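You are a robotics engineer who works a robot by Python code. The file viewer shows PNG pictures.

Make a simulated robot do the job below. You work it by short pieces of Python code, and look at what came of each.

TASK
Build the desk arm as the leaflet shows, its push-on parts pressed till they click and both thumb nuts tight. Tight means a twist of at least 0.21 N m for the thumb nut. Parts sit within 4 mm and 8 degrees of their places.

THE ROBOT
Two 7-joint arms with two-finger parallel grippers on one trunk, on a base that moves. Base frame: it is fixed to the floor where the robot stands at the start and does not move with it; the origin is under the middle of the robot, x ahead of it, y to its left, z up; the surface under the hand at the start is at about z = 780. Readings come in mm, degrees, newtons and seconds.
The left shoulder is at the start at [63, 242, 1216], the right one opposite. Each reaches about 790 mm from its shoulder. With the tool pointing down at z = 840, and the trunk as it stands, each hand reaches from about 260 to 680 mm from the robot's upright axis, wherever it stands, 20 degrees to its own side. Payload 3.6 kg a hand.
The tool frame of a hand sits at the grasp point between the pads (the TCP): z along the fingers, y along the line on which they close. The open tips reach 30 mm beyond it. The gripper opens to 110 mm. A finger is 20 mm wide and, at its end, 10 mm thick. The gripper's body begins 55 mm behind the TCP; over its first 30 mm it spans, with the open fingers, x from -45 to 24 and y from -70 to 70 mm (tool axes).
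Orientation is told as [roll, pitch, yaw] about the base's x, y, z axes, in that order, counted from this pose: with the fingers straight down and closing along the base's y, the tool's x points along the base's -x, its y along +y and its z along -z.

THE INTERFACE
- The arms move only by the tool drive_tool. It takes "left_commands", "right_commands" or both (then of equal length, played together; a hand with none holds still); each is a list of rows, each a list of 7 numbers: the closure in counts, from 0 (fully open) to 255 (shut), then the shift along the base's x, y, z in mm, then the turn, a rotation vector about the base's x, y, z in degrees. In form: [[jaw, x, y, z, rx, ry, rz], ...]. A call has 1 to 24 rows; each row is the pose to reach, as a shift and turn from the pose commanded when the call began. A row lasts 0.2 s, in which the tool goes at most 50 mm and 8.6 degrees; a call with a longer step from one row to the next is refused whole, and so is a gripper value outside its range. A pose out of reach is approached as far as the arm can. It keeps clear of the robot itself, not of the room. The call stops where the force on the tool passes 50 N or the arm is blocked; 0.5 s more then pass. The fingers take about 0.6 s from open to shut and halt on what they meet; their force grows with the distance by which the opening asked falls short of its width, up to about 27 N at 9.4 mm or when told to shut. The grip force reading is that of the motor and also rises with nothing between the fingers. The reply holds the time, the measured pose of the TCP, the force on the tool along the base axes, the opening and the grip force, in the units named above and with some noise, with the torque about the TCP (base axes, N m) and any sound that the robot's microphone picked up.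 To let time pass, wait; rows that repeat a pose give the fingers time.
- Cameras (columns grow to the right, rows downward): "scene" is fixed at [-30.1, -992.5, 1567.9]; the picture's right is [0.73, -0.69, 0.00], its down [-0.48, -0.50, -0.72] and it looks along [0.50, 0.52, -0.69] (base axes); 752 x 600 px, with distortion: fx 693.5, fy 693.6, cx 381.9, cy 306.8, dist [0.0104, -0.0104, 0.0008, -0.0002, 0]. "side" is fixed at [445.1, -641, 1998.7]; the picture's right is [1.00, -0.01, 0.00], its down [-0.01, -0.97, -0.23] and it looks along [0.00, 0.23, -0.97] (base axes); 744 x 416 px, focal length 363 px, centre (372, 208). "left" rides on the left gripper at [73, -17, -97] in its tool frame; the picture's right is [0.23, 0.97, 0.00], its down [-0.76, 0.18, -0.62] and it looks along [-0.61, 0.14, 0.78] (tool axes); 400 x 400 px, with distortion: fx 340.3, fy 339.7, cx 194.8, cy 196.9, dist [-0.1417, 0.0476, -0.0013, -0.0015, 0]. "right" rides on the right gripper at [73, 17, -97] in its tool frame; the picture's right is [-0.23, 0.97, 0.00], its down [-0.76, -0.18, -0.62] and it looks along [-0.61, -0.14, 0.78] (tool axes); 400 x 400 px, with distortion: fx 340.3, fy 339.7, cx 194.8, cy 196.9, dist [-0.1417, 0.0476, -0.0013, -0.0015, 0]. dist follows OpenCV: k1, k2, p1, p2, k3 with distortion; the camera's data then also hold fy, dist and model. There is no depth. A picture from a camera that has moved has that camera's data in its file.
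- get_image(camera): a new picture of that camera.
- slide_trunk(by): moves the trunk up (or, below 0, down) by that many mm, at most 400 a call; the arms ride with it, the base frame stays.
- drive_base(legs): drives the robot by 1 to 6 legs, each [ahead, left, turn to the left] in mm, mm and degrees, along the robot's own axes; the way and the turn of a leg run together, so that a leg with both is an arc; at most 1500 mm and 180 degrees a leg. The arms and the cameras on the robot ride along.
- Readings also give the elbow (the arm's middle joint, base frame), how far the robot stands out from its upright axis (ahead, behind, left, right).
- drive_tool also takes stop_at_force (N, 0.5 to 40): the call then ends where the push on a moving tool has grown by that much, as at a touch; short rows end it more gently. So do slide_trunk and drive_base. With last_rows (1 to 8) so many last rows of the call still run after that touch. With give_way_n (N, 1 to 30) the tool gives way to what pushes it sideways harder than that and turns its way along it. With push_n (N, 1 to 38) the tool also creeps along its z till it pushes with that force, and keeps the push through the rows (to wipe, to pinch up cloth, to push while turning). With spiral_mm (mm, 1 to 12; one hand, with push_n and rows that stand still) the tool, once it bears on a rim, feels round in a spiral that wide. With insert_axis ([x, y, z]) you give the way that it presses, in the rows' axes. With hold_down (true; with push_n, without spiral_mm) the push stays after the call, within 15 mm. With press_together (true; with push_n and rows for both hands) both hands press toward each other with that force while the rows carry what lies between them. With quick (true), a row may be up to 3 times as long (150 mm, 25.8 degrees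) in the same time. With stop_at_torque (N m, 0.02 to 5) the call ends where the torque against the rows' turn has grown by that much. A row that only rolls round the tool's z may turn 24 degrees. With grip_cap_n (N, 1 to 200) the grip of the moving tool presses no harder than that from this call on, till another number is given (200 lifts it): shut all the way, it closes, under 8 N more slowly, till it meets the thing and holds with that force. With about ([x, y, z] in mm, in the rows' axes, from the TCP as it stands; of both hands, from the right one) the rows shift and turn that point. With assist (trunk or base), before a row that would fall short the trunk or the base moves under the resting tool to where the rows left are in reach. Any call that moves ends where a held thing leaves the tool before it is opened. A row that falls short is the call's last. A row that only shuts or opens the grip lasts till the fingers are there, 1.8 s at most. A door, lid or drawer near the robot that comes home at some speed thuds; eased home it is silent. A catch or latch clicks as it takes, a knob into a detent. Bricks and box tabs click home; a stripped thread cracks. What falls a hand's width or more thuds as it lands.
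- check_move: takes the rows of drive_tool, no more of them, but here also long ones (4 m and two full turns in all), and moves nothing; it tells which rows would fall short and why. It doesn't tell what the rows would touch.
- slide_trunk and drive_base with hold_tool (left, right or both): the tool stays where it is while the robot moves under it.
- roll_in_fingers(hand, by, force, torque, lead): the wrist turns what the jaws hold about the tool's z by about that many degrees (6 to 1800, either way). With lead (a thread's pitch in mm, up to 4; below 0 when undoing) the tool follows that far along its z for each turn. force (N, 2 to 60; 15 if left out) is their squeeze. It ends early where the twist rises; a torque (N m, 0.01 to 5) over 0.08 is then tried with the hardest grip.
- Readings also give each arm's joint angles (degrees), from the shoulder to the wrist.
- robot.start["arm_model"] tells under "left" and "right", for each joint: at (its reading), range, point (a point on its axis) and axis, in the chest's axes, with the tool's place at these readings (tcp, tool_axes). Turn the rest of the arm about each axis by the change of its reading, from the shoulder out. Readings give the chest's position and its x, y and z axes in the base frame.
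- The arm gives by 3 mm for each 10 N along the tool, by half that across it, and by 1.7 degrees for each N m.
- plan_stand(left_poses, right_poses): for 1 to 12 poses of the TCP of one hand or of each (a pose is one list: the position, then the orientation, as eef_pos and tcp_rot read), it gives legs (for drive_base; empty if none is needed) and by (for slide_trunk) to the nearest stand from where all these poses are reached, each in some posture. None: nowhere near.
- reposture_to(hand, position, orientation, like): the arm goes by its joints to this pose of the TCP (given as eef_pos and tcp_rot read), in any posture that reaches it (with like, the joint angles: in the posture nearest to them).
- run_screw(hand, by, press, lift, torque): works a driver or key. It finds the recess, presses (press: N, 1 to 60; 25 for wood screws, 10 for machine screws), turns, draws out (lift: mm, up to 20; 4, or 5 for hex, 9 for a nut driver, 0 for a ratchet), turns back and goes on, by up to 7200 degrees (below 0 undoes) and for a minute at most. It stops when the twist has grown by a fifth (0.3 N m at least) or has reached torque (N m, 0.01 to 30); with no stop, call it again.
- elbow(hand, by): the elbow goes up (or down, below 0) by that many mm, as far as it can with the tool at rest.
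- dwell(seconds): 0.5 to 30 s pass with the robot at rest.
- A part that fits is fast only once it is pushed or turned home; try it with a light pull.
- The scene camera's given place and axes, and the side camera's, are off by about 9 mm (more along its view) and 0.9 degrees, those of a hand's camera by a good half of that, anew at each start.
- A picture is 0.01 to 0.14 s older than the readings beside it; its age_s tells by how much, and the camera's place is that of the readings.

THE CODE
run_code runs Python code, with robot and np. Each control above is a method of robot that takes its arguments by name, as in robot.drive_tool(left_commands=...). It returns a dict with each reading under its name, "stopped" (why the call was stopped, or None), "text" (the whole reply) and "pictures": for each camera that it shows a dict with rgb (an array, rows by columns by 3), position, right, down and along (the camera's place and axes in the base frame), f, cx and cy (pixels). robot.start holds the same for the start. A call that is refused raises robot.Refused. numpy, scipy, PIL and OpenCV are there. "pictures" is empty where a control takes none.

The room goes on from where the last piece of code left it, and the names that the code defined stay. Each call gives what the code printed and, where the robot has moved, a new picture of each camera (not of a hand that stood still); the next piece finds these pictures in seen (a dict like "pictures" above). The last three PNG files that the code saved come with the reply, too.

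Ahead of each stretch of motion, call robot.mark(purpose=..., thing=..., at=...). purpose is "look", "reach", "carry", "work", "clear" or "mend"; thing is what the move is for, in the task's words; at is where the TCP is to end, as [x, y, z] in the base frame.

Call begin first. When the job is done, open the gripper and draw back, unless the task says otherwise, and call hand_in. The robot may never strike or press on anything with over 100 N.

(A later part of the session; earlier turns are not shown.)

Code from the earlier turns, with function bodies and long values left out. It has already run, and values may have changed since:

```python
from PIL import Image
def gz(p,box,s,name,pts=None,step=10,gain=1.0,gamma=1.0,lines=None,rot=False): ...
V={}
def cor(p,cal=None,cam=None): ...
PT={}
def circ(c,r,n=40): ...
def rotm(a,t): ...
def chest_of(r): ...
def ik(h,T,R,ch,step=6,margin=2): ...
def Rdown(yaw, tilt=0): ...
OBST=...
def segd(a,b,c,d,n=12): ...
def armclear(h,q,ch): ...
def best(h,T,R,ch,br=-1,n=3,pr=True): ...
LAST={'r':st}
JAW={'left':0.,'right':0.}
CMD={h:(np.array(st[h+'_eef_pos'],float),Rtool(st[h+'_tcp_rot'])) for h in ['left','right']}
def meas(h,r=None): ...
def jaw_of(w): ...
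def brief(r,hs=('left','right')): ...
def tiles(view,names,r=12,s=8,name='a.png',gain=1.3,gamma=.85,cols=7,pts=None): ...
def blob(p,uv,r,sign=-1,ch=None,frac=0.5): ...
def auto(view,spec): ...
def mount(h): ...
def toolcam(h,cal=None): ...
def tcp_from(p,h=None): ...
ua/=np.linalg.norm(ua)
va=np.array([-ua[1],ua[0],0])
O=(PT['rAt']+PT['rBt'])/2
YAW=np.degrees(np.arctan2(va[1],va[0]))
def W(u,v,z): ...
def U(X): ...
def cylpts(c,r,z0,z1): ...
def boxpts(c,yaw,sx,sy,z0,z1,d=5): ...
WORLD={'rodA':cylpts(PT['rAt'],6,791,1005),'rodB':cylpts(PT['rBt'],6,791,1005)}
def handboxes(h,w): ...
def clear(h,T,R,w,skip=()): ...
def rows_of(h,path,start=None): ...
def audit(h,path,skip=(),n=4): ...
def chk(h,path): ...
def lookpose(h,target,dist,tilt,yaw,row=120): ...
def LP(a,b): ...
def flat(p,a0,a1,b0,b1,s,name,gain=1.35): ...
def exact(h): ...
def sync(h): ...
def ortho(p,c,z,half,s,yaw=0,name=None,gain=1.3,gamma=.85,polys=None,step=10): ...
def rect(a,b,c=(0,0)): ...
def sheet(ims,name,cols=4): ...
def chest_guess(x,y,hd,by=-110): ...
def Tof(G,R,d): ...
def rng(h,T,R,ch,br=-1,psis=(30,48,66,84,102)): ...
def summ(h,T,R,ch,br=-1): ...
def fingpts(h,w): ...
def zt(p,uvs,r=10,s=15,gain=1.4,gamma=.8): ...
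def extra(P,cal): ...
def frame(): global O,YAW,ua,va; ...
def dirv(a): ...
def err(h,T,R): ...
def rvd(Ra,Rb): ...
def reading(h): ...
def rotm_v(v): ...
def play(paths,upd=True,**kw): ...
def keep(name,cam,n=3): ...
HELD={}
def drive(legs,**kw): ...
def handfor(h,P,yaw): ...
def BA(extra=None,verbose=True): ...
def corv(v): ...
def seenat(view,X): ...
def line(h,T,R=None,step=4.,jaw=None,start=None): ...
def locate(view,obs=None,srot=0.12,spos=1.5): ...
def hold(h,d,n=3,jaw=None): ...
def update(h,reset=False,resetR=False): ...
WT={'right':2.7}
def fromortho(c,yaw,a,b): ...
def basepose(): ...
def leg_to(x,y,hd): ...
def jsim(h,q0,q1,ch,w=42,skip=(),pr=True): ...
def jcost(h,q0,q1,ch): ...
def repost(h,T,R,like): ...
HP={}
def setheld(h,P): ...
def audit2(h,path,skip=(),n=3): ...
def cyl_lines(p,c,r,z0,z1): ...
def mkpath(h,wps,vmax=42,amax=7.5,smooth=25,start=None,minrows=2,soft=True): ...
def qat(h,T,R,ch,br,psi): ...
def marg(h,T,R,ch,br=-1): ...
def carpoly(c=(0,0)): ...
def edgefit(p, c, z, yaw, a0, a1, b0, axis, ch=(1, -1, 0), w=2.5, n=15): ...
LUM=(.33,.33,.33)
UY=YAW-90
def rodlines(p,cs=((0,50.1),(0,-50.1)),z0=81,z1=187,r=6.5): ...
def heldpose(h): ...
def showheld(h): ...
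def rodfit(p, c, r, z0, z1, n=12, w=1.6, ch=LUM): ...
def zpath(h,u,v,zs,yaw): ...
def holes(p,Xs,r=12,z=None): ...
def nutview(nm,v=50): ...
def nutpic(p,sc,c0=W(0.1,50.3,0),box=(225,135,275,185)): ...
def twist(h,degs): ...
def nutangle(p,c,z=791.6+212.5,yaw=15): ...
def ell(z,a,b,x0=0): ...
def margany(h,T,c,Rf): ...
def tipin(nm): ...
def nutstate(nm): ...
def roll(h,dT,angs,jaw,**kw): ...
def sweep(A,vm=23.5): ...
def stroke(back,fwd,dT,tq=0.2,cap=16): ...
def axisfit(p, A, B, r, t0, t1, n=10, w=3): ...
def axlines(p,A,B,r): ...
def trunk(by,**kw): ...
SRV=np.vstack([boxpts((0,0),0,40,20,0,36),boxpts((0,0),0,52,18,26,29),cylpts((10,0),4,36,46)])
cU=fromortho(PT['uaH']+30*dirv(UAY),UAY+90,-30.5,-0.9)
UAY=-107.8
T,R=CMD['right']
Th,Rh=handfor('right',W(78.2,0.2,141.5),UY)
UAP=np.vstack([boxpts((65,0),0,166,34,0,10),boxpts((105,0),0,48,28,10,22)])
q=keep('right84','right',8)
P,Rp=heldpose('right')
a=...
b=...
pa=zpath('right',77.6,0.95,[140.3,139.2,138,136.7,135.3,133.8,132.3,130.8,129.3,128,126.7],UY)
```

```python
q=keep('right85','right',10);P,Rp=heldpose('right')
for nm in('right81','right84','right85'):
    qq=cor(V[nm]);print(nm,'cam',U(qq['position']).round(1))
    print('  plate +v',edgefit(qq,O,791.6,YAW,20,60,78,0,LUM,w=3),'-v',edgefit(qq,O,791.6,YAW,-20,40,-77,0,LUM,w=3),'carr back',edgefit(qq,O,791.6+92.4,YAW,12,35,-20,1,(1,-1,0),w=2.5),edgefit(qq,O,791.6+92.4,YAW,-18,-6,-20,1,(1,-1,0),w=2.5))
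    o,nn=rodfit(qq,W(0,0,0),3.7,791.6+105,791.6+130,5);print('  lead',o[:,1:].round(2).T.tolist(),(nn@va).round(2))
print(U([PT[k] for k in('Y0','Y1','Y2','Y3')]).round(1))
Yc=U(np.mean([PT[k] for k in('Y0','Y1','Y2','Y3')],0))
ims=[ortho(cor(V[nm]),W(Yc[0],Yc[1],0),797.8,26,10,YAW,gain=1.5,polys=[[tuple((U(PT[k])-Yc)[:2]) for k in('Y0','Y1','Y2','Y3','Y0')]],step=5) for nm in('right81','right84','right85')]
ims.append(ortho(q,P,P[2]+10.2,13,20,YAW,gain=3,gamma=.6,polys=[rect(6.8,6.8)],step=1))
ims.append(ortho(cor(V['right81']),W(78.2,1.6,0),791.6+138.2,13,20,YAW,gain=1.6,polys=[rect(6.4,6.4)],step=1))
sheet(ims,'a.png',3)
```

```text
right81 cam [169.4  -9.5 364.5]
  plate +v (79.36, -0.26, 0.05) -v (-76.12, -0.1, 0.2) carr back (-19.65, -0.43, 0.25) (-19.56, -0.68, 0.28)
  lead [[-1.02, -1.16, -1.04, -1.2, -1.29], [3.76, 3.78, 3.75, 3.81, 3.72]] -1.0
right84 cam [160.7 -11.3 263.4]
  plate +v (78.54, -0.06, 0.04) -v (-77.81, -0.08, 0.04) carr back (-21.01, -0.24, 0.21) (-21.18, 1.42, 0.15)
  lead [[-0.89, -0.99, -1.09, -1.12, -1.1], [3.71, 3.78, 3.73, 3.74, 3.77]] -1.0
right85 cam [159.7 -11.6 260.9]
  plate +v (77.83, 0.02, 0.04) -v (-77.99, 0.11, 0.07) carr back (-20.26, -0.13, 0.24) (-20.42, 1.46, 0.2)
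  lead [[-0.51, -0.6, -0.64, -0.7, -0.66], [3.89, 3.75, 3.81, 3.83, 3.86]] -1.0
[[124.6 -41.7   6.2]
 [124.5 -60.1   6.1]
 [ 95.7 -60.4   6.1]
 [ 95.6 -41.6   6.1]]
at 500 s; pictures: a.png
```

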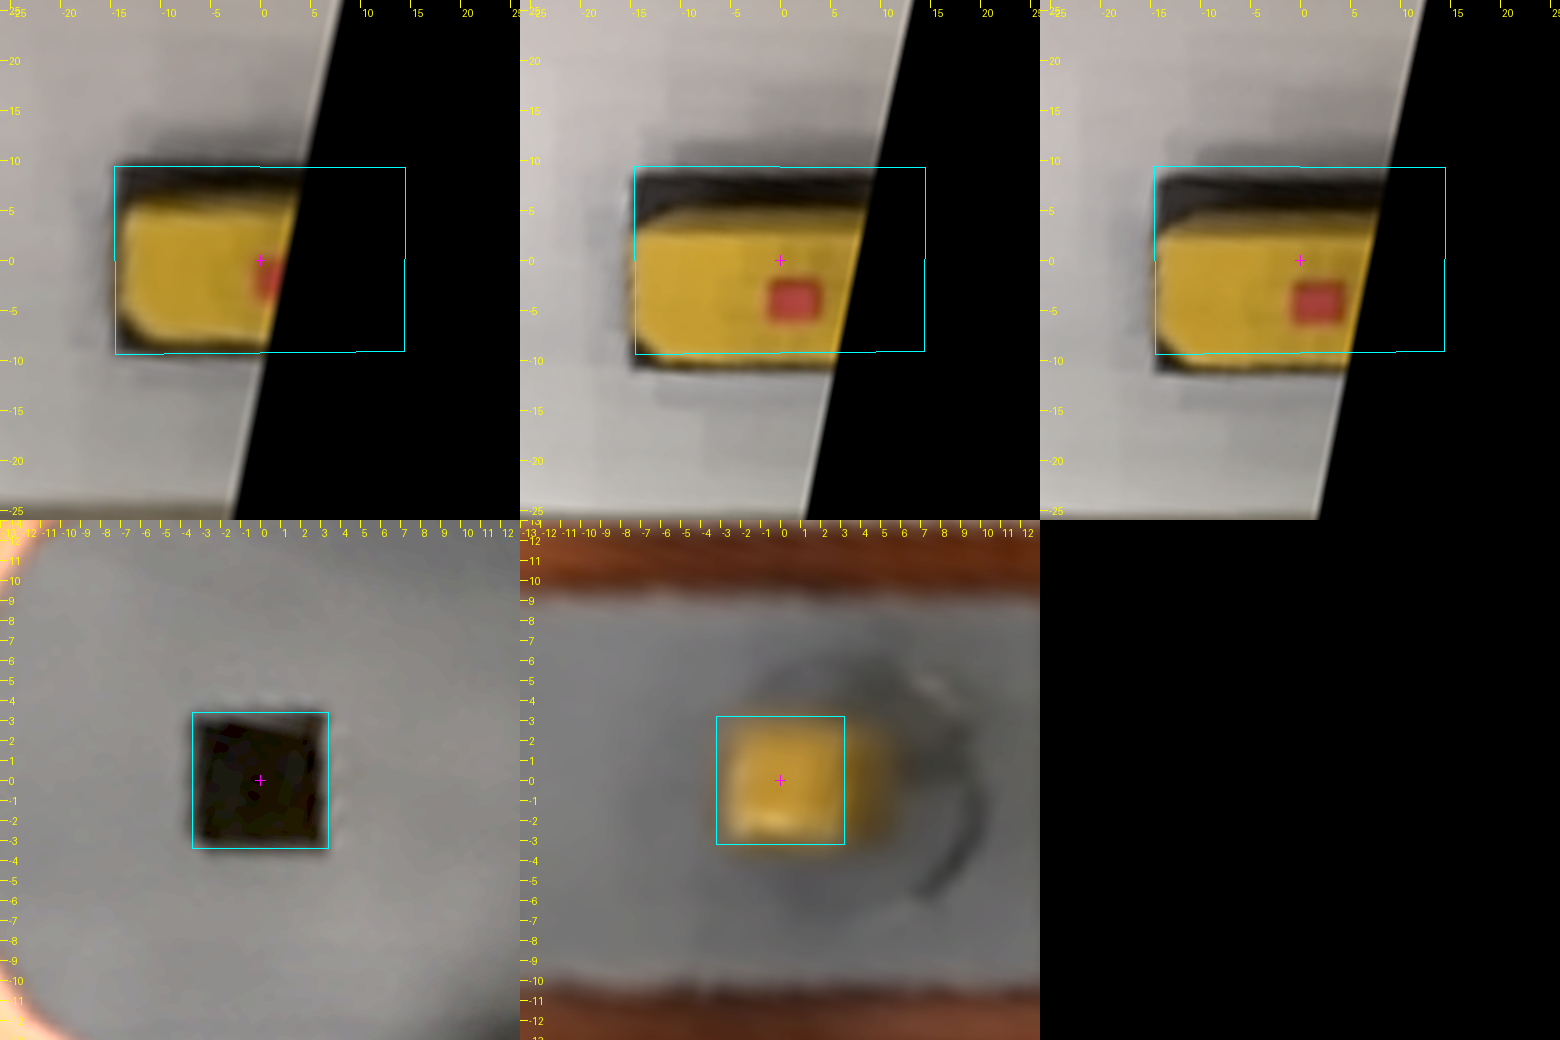

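```python
u0,v0,z0=U(P)
pa=zpath('right',u0+0.55,v0+0.4,[z0+.1,z0-.6,z0-1.6,z0-3,z0-4.5,z0-6,z0-7.5,z0-9,z0-10.3,z0-11.6],UY)
r=play({'right':pa},stop_at_force=5);showheld('right')
```

```text
right pos [414.9, -278.8, 954.5] rot [0.2, 0.4, 94.3] F [-1.7, -1.8, 0.2] Tq [0.01, 0.01, 0.08] w 32.9 g 26.4 
   q [89.8, 20.4, -82.1, 121.7, 126.8, -122.9, 48.8] elb [438.5, -564.9, 1102.7]
   t 502.5 stopped stopped in row 9 (right hand): the force on the tool changed by as much as was asked; the commanded pose now lies on the row's line, as far along as the tool got chest [119.8, -241.0, 1156.7] {"right joints allow a turn about the tool's z of": [200.0, -240.0], 'heard': 'snap', 'stopped in row 9 (right hand)': "the force on the tool changed by as much as was asked; the commanded pose now lies on the row's line, as far along as the tool got"}
   innov right [-0.4  1.2  5.1] [-0.41  0.15  0.15] k 1.00
held at [ 76.98   0.53 131.63] yaw err 0.08 tilt(u,v) deg [-0.2   0.09]
at 502 s; pictures: scene, right, side
```

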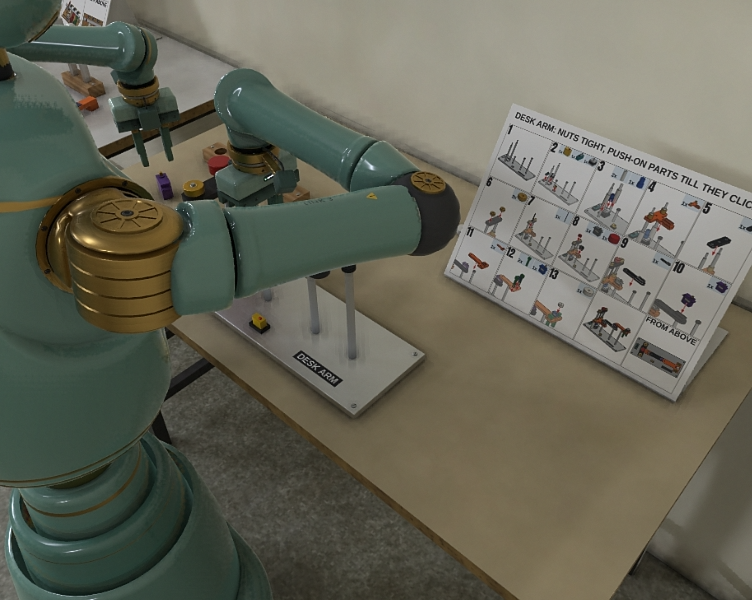

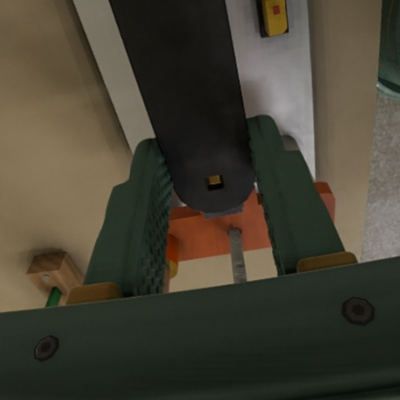

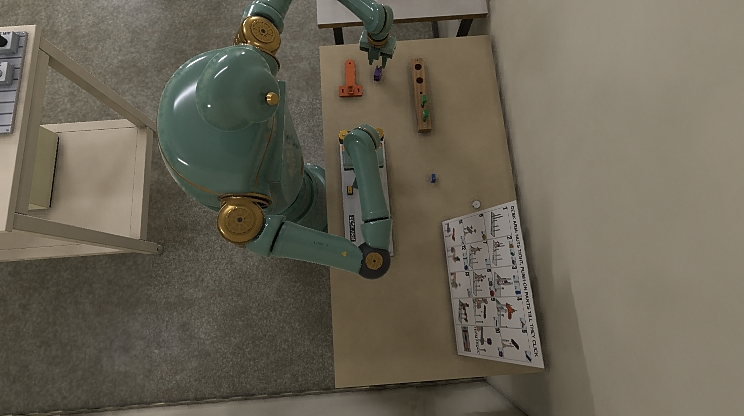

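```python
Rp=rotm([0,0,1],np.radians(UY));WORLD['ua']=UAP@Rp.T+W(78.1,0,130.5);HELD.pop('right');HP.pop('right');WT['right']=0
T,R=CMD['right'];Tpk=np.array([490,-740,1020.])
p1=[(T,R,jaw_of(45))];JAW['right']=jaw_of(45)
pA=mkpath('right',[(T+2*ua+[0,0,45],None,None),(np.array([440,-420,1050.]),None,None),(Tpk,Rdown(84),None)],smooth=16)
JAW['right']=255;audit('right',p1+pA,n=6);chk('right',p1+pA)
robot.mark(purpose='clear',thing='black upper arm',at=[float(x) for x in Tpk])
r=play({'right':p1+pA})
p=keep('left86','left',8);sc=keep('scene86','scene',8)
a=ortho(p,[462,137],816.5,36,10,163.5,gain=1.6,polys=[rect(40,20)],step=5);b=gz(sc,(180,150,370,310),4.5,None,gain=1.5,step=0)
sheet([a,b],'a.png',2)
```

```text
right 18 rows; clearance [('ua', (4.8, 'tip1', 0)), ('grey', (12.6, 'tip1', 0)), ('knob', (27.0, 'bump', 0)), ('carr', (29.5, 'tip1', 0)), ('top', (32.0, 'bump', 0)), ('nutB', (35.6, 'bump', 1))]
check: every row is in reach
right pos [489.4, -743.2, 1019.4] rot [0.3, -0.1, 83.9] F [0.5, 0.3, 0.3] Tq [0.03, -0.01, 0.01] w 44.5 g 0.0 
   q [82.5, 81.8, -60.0, 97.6, 135.9, -129.3, -22.1] elb [211.0, -788.3, 1144.5]
   t 506.7 stopped None chest [120.8, -240.6, 1156.6] {"right joints allow a turn about the tool's z of": [190.0, -170.0]}
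   innov right [-1.  -2.5 -0.3] [ 0.08  0.32 -0.16] k 0.67
at 507 s; pictures: scene, right, side, a.png
```

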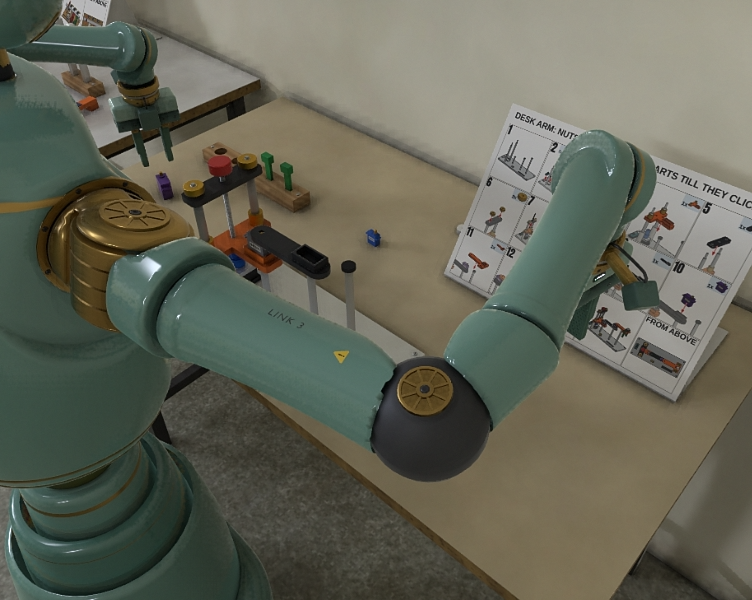

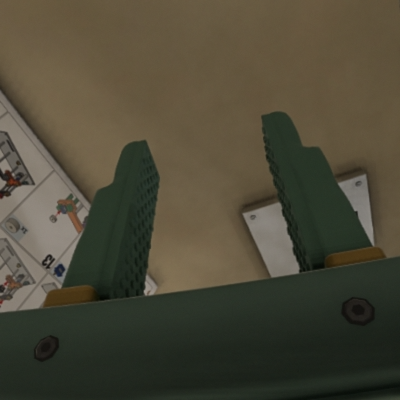

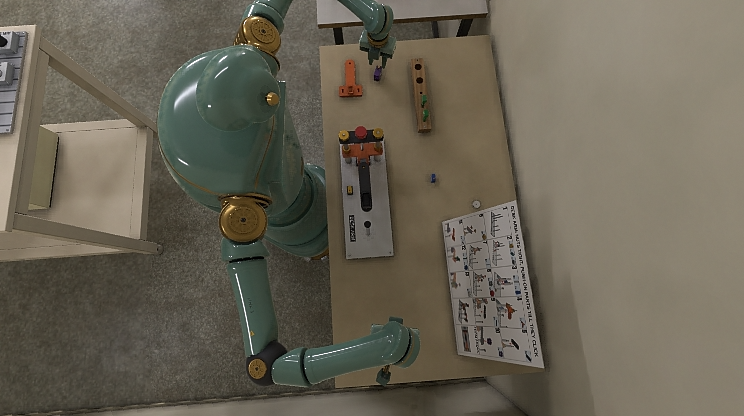

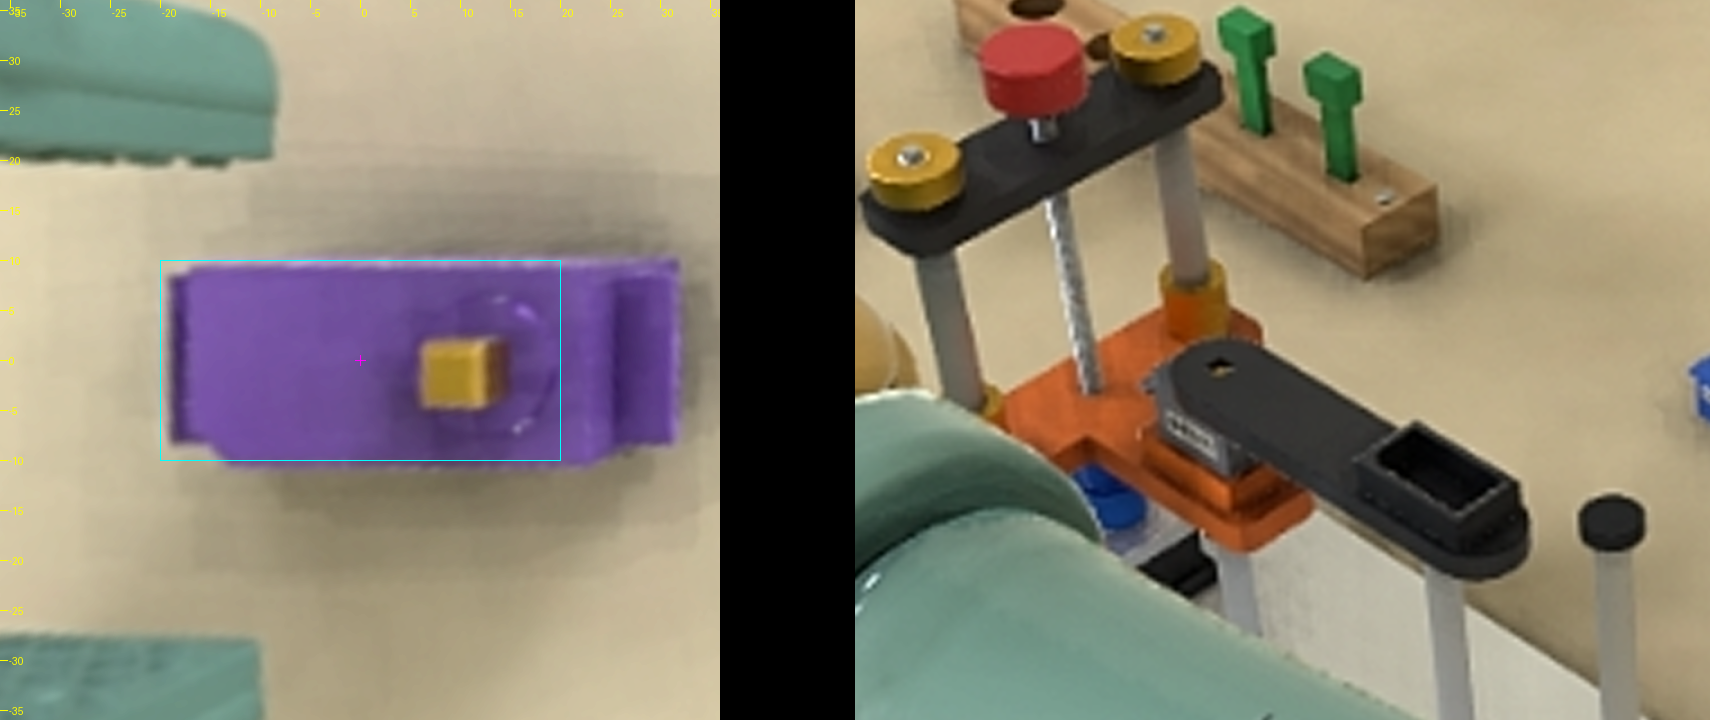

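```python
PY=73.6;Pc=fromortho([462,137],163.5,3.0,-0.4);Tp=Pc+1.0*dirv(PY);Tp[2]=827.2;Rpu=Rdown(PY+180)
robot.mark(purpose='reach',thing='purple servo',at=[float(x) for x in Tp.round()])
pa=mkpath('left',[(Tp,Rpu,32)],vmax=26)
r=play({'left':pa+[(Tp,Rpu,255)]});p=keep('left87','left',6)
sheet([ortho(p,Pc,816.5,36,11,PY+90,gain=1.6,polys=[rect(40,20),rect(6.5,6.5,(10,0))],step=5),ortho(p,Pc,780.4,36,11,PY+90,gain=1.6,polys=[rect(40,20)],step=5)],'a.png',2)
sd=keep('side87','side',8)
sheet([ortho(sc,W(183,0,0),791.6+152.5,36,10,YAW,gain=2.5,gamma=.7,polys=[rect(41,20.6),rect(48,27.4)],step=5),ortho(sd,W(183,0,0),791.6+152.5,36,10,YAW,gain=2.5,gamma=.7,polys=[rect(41,20.6),rect(48,27.4)],step=5)],'b.png',2)
```

```text
left pos [462.0, 139.2, 826.5] rot [-0.2, -0.1, -106.6] F [-0.2, 0.0, 1.5] Tq [-0.01, -0.01, -0.01] w 18.9 g 27.0 
   q [58.8, 74.2, -68.6, 113.4, 100.3, -92.4, -40.0] elb [225.2, 293.6, 1088.3]
   t 508.9 stopped None chest [120.7, -240.7, 1156.6] {"left joints allow a turn about the tool's z of": [130.0, -210.0]}
   innov left [-0.4 -1.6 -1. ] [-0.01  0.21 -0.1 ] k 0.72
at 509 s; pictures: scene, left, side, a.png, b.png
```

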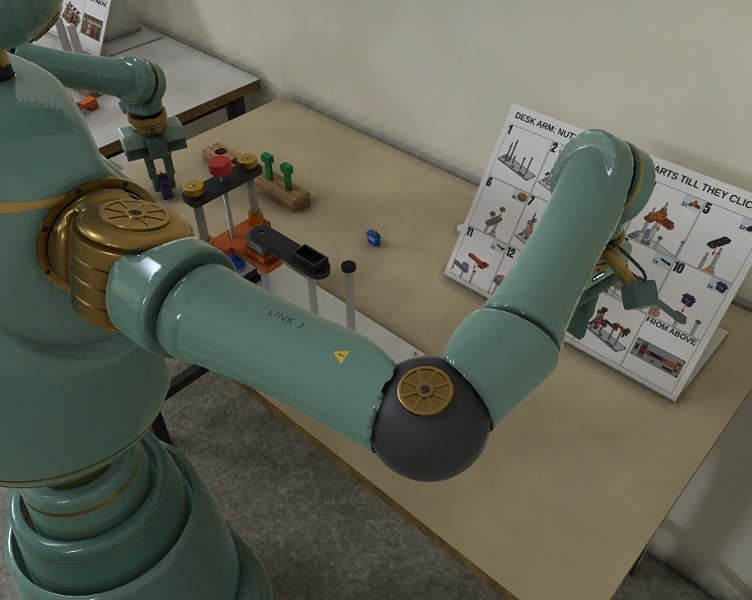

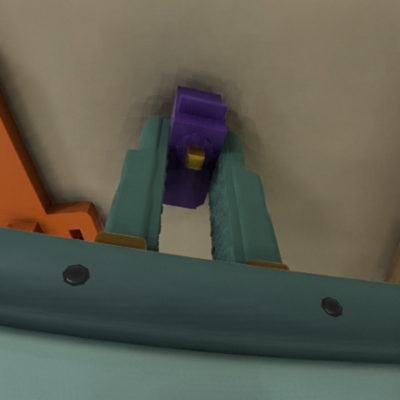

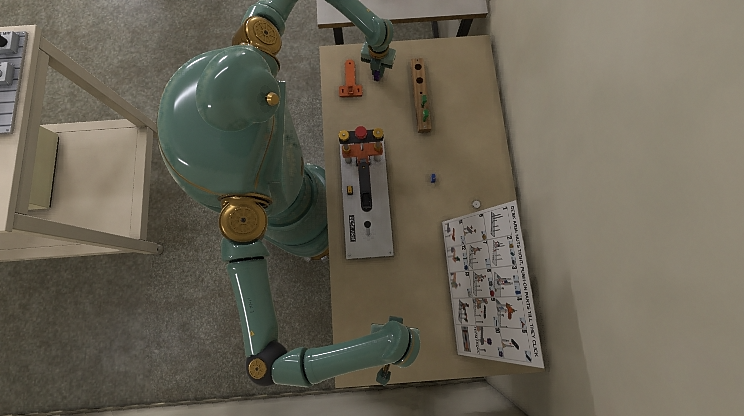

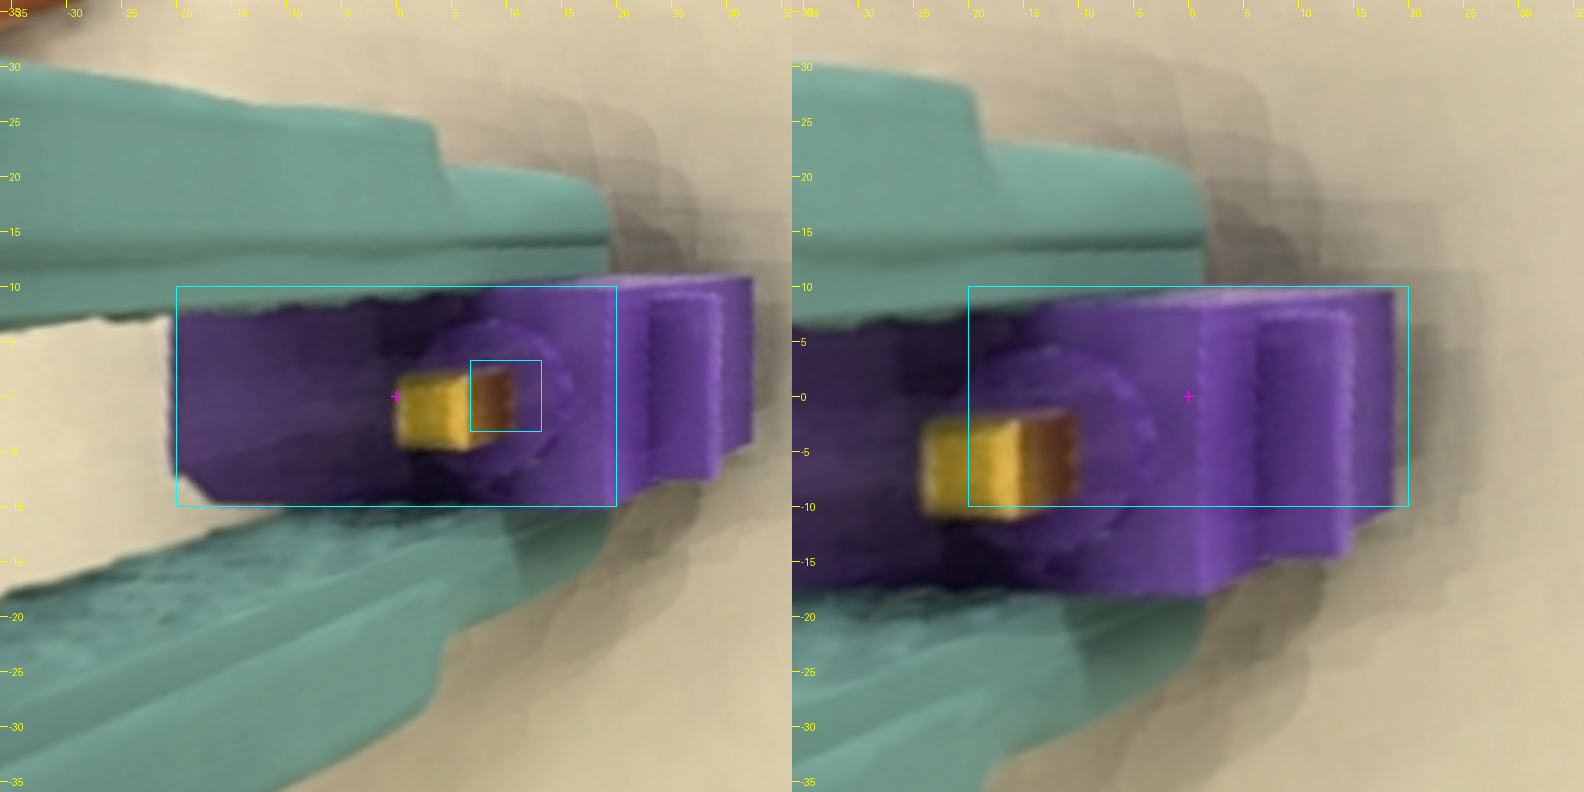

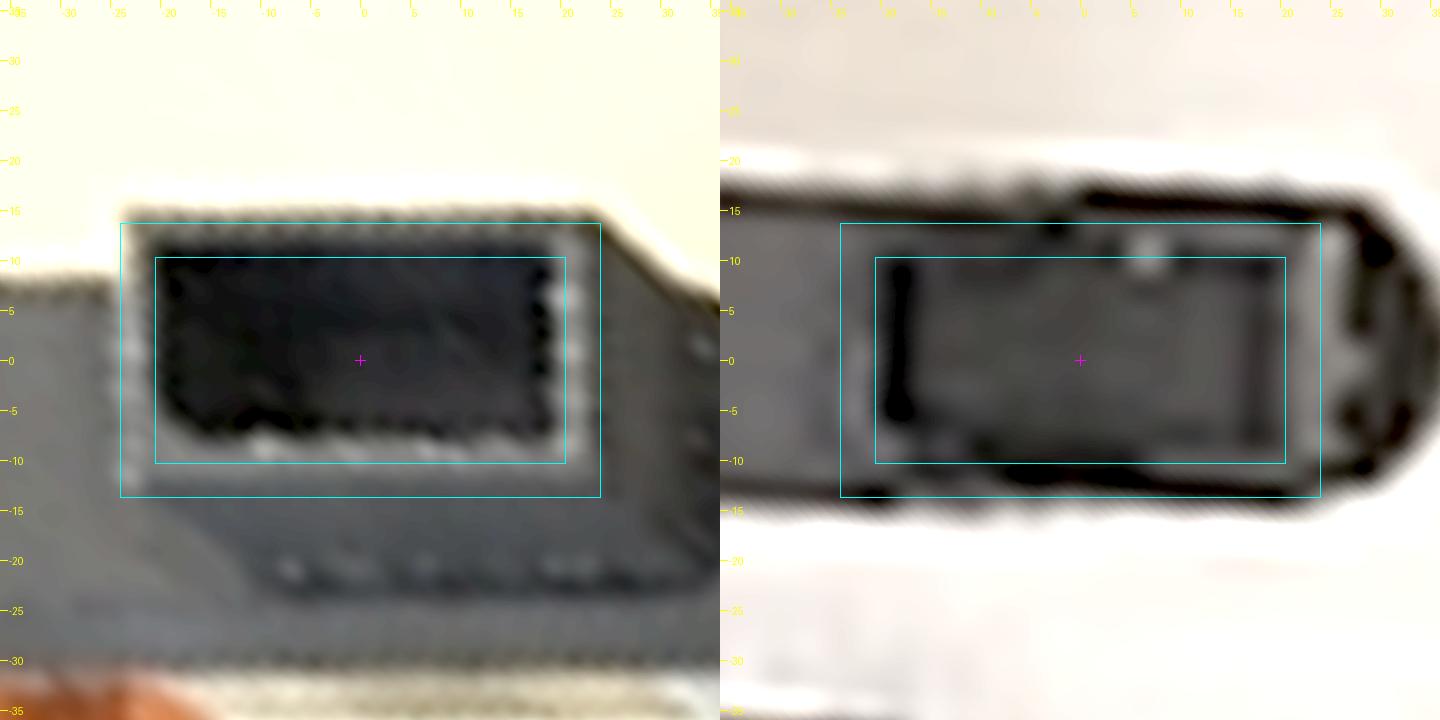

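```python
T,R=CMD['left'];P=fromortho(Pc,PY+90,-0.85,-0.1);P[2]=780.4;Rp=rotm([0,0,1],np.radians(PY-0.1))
HELD['left']={'R':R.T@Rp,'p':R.T@(P-T)};print(HELD['left']['p'].round(2));setheld('left',SRV);WORLD.pop('purple')
Th,Rh=handfor('left',W(182.7,1.0,156.5),UY)
pa=mkpath('left',[(T+[2,-3,45],Rdown(249),None),(np.array([555,-40,985.]),Rdown(195),None),(np.array([560,-230,1030.]),Rdown(140),None),(Th+[30,25,30],Rdown(98),None),(Th+[0,0,16],Rh,None),(Th,Rh,None)],smooth=18,vmax=46,amax=8.4)
audit2('left',pa,n=5);chk('left',pa)
```

```text
[-0.6   0.13 46.07]
left 25 rows; clearance [('ua', (20.0, 'tip1', 24)), ('table', (24.9, 'tip-1', 0)), ('p2', (43.8, 'tip-1', 24)), ('p3', (58.7, 'tip-1', 24))]
   held [('ua', (4.0, 24)), ('p2', (27.7, 24)), ('p3', (43.6, 24)), ('top', (56.5, 16)), ('nutB', (58.0, 13))]
check: every row is in reach
at 509 s; pictures: scene, side
```

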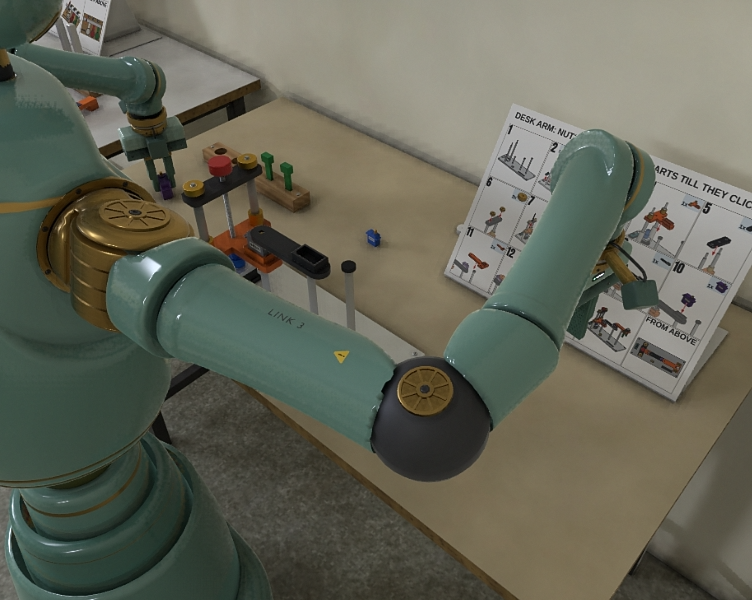

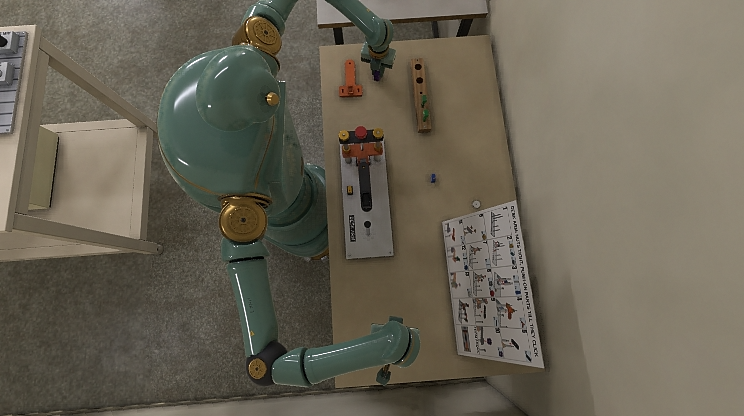

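```python
OBST.append((tuple(W(0,-55,205)),tuple(W(0,55,205)),20));OBST.append((tuple(W(0,0,200)),tuple(W(0,0,222)),18))
ch=chest_of(LAST['r'])
rng('left',*CMD['left'],ch,psis=(78,84,90,96,102))
for i in(12,16,19): rng('left',pa[i][0],pa[i][1],ch,psis=(78,90,102,114))
rng('left',Th-[0,0,17],Rh,ch,psis=(66,78,90,102,114))
```

```text
left [463. 140. 826.] psi [24] [138]
     78 [  87.   75. -102.  114.  101.  -83.  -41.] [ 244.  295. 1123.] m30 c250
     84 [ 69.  75. -80. 114. 100. -89. -40.] [ 235.  295. 1101.] m30 c250
     90 [ 52.  73. -61. 114. 100. -95. -39.] [ 226.  293. 1078.] m30 c228
     96 [  40.   70.  -45.  114.  100. -102.  -38.] [ 218.  288. 1055.] m30 c205
     102 [  31.   67.  -34.  114.  101. -108.  -37.] [ 212.  281. 1033.] m30 c183
left [ 558. -168. 1015.] psi [30] [120]
     78 [ 114.   22.  -99.   93.  135. -103. -100.] [ 431.   92. 1222.] m29 c158
     90 [ 105.   22.  -87.   93.  133. -116.  -93.] [ 437.   94. 1181.] m31 c155
     102 [  96.   21.  -75.   93.  134. -130.  -84.] [ 440.   88. 1140.] m30 c148
     114 [  88.   18.  -64.   93.  138. -147.  -73.] [ 440.   75. 1101.] m17 c136
left [ 523. -271. 1028.] psi [36] [120]
     78 [ 114.    6.  -95.   87.  137. -105. -121.] [ 444.    7. 1226.] m27 c155
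     90 [ 106.    6.  -85.   87.  135. -117. -114.] [ 451.    8. 1188.] m29 c142
     102 [  98.    5.  -76.   87.  135. -131. -105.] [ 453.    1. 1150.] m28 c124
     114 [  91.    2.  -66.   87.  138. -148.  -94.] [ 450.  -11. 1113.] m16 c103
left [ 460. -340. 1024.] psi [36] [120]
     78 [ 114.   -4.  -93.   88.  137. -105. -134.] [ 440.  -52. 1224.] m19 c140
     90 [ 106.   -5.  -85.   88.  135. -117. -126.] [ 446.  -52. 1186.] m18 c120
     102 [  98.   -6.  -76.   88.  134. -131. -118.] [ 447.  -59. 1147.] m17 c96
     114 [  90.   -8.  -68.   88.  138. -147. -107.] [ 441.  -71. 1110.] m15 c69
left [ 422. -374.  977.] psi [36] [126]
     66 [ 118.  -12. -103.   89.  134.  -88. -143.] [ 426.  -93. 1237.] m11 c124
     78 [ 110.  -11.  -96.   89.  130.  -99. -137.] [ 437.  -87. 1200.] m12 c105
     90 [ 101.  -11.  -89.   89.  127. -111. -130.] [ 441.  -85. 1161.] m12 c82
     102 [  93.  -11.  -81.   89.  126. -124. -123.] [ 438.  -88. 1122.] m12 c56
     114 [  85.  -13.  -74.   89.  127. -139. -115.] [ 429.  -97. 1084.] m10 c27
at 509 s; pictures: none, as the robot has not moved
```

```python
pa=mkpath('left',[(T+[2,-3,45],Rdown(247),None),(np.array([555,-40,985.]),Rdown(193),None),(np.array([555,-235,1030.]),Rdown(140),None),(Th+[30,25,28],Rdown(99),None),(Th+[0,0,14],Rh,None),(Th,Rh,None)],smooth=18,vmax=48,amax=8.5)
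audit2('left',pa,n=3)
robot.mark(purpose='carry',thing='purple servo',at=[float(x) for x in (Th-[0,0,16]).round()])
WT['left']=0.5
r=play({'left':pa});showheld('left');p=keep('left88','left',8);P,Rp=heldpose('left')
a=ortho(p,W(183,0,0),791.6+152.5,40,10,YAW,gain=2.4,gamma=.7,polys=[rect(41,20.6),rect(48,27.4)],step=5)
b=ortho(p,W(183,0,0),P[2],40,10,YAW,gain=1.7,polys=[rect(40,20,U(P)[:2]-[183,0])],step=5)
sheet([a,b],'a.png',2)
```

```text
left 24 rows; clearance [('ua', (20.0, 'tip1', 23)), ('table', (25.4, 'tip-1', 0)), ('p2', (43.8, 'tip-1', 23)), ('p3', (58.7, 'tip-1', 23))]
   held [('ua', (4.0, 23)), ('p2', (27.7, 23)), ('p3', (43.6, 23))]
left pos [422.9, -372.3, 993.9] rot [-0.1, -0.1, 94.2] F [0.8, -0.4, -0.5] Tq [0.0, 0.03, 0.02] w 18.9 g 27.0 
   q [89.2, -12.6, -74.8, 88.8, 130.1, -136.9, -115.9] elb [431.4, -94.1, 1105.5]
   t 514.2 stopped None chest [120.8, -240.8, 1156.7] {"left joints allow a turn about the tool's z of": [70.0, -340.0]}
   innov left [ 0.4  1.8 -1. ] [ 0.08 -0.02  0.16] k 0.63
held at [181.58   1.36 155.88] yaw err 0.09 tilt(u,v) deg [ 0.04 -0.01]
at 514 s; pictures: scene, left, side, a.png
```

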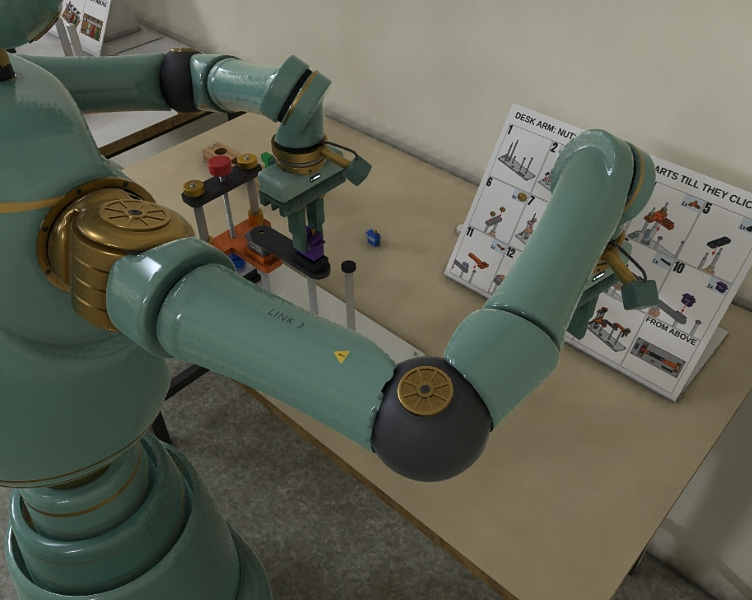

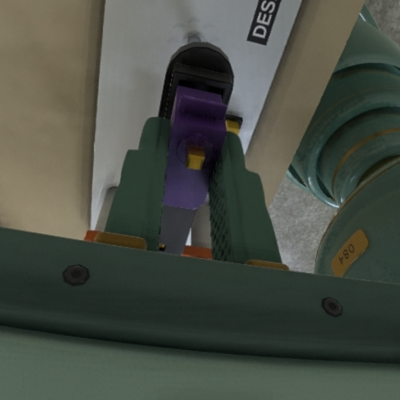

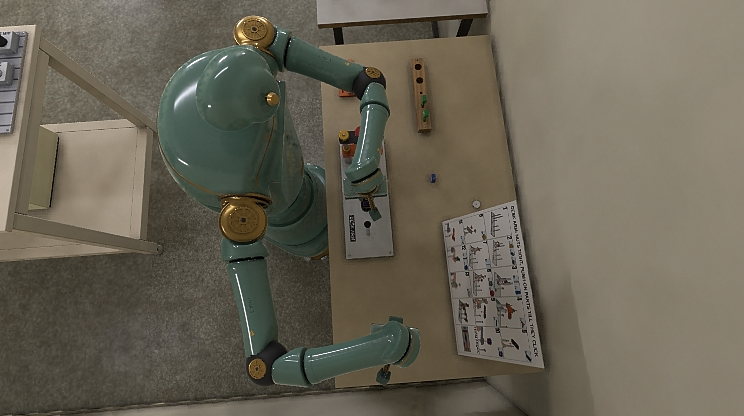

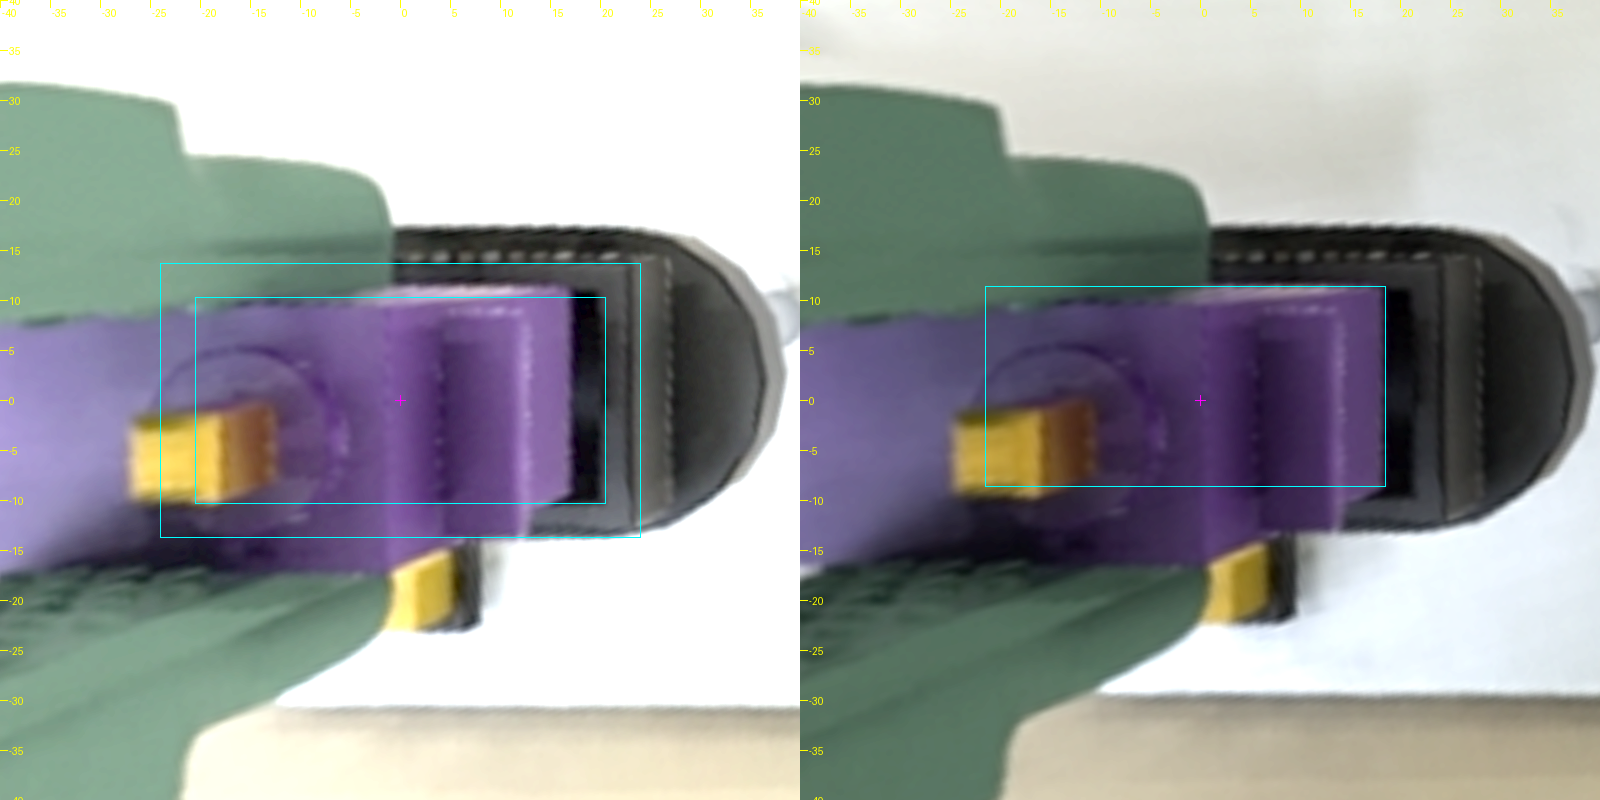

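```python
pa=zpath('left',182.4,0.45,[155.3,154,152.7,151.2,149.5,147.5,145.5,143.5,142,140.5,139,137.5,136],UY)
r=play({'left':pa},stop_at_force=6);showheld('left')
```

```text
left pos [421.6, -374.5, 978.7] rot [-0.1, -0.1, 94.1] F [0.5, 1.1, -2.3] Tq [-0.03, -0.09, -0.08] w 18.9 g 26.9 
   q [86.8, -12.7, -75.5, 89.1, 127.3, -136.2, -116.7] elb [432.2, -95.1, 1090.9]
   t 517.1 stopped stopped in row 12 (left hand): the force on the tool changed by as much as was asked; the commanded pose now lies on the row's line, as far along as the tool got chest [120.9, -240.9, 1156.7] {"left joints allow a turn about the tool's z of": [70.0, -340.0], 'heard': 'snap', 'stopped in row 12 (left hand)': "the force on the tool changed by as much as was asked; the commanded pose now lies on the row's line, as far along as the tool got"}
   innov left [-0.4 -1.4  4.7] [-0.03  0.02  0.05] k 1.00
held at [183.75  -0.02 140.73] yaw err 0.03 tilt(u,v) deg [-0.02  0.01]
at 517 s; pictures: scene, left, side
```

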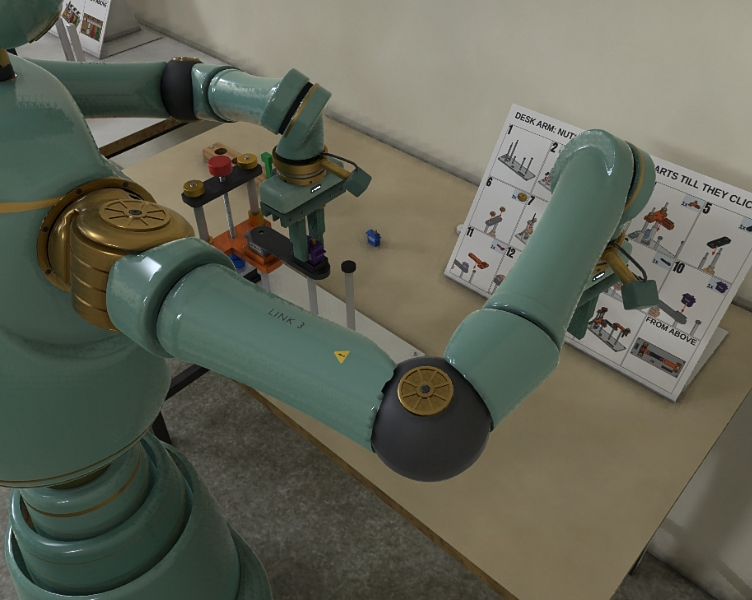

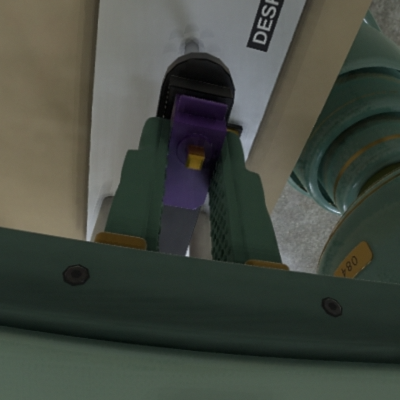

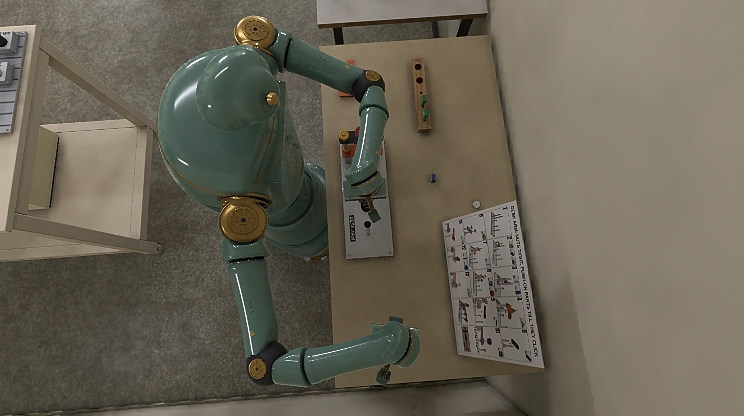

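```python
import inspect
p=keep('scene89','scene');s=keep('side89','side')
Image.fromarray(p['rgb']).resize((1504,1200),Image.BICUBIC).save('a.png')
Image.fromarray(s['rgb']).resize((1860,1040),Image.BICUBIC).save('b.png')
print(showheld('left'))
```

```text
held at [183.75  -0.02 140.73] yaw err 0.03 tilt(u,v) deg [-0.02  0.01]
None
at 517 s; pictures: a.png, b.png
```

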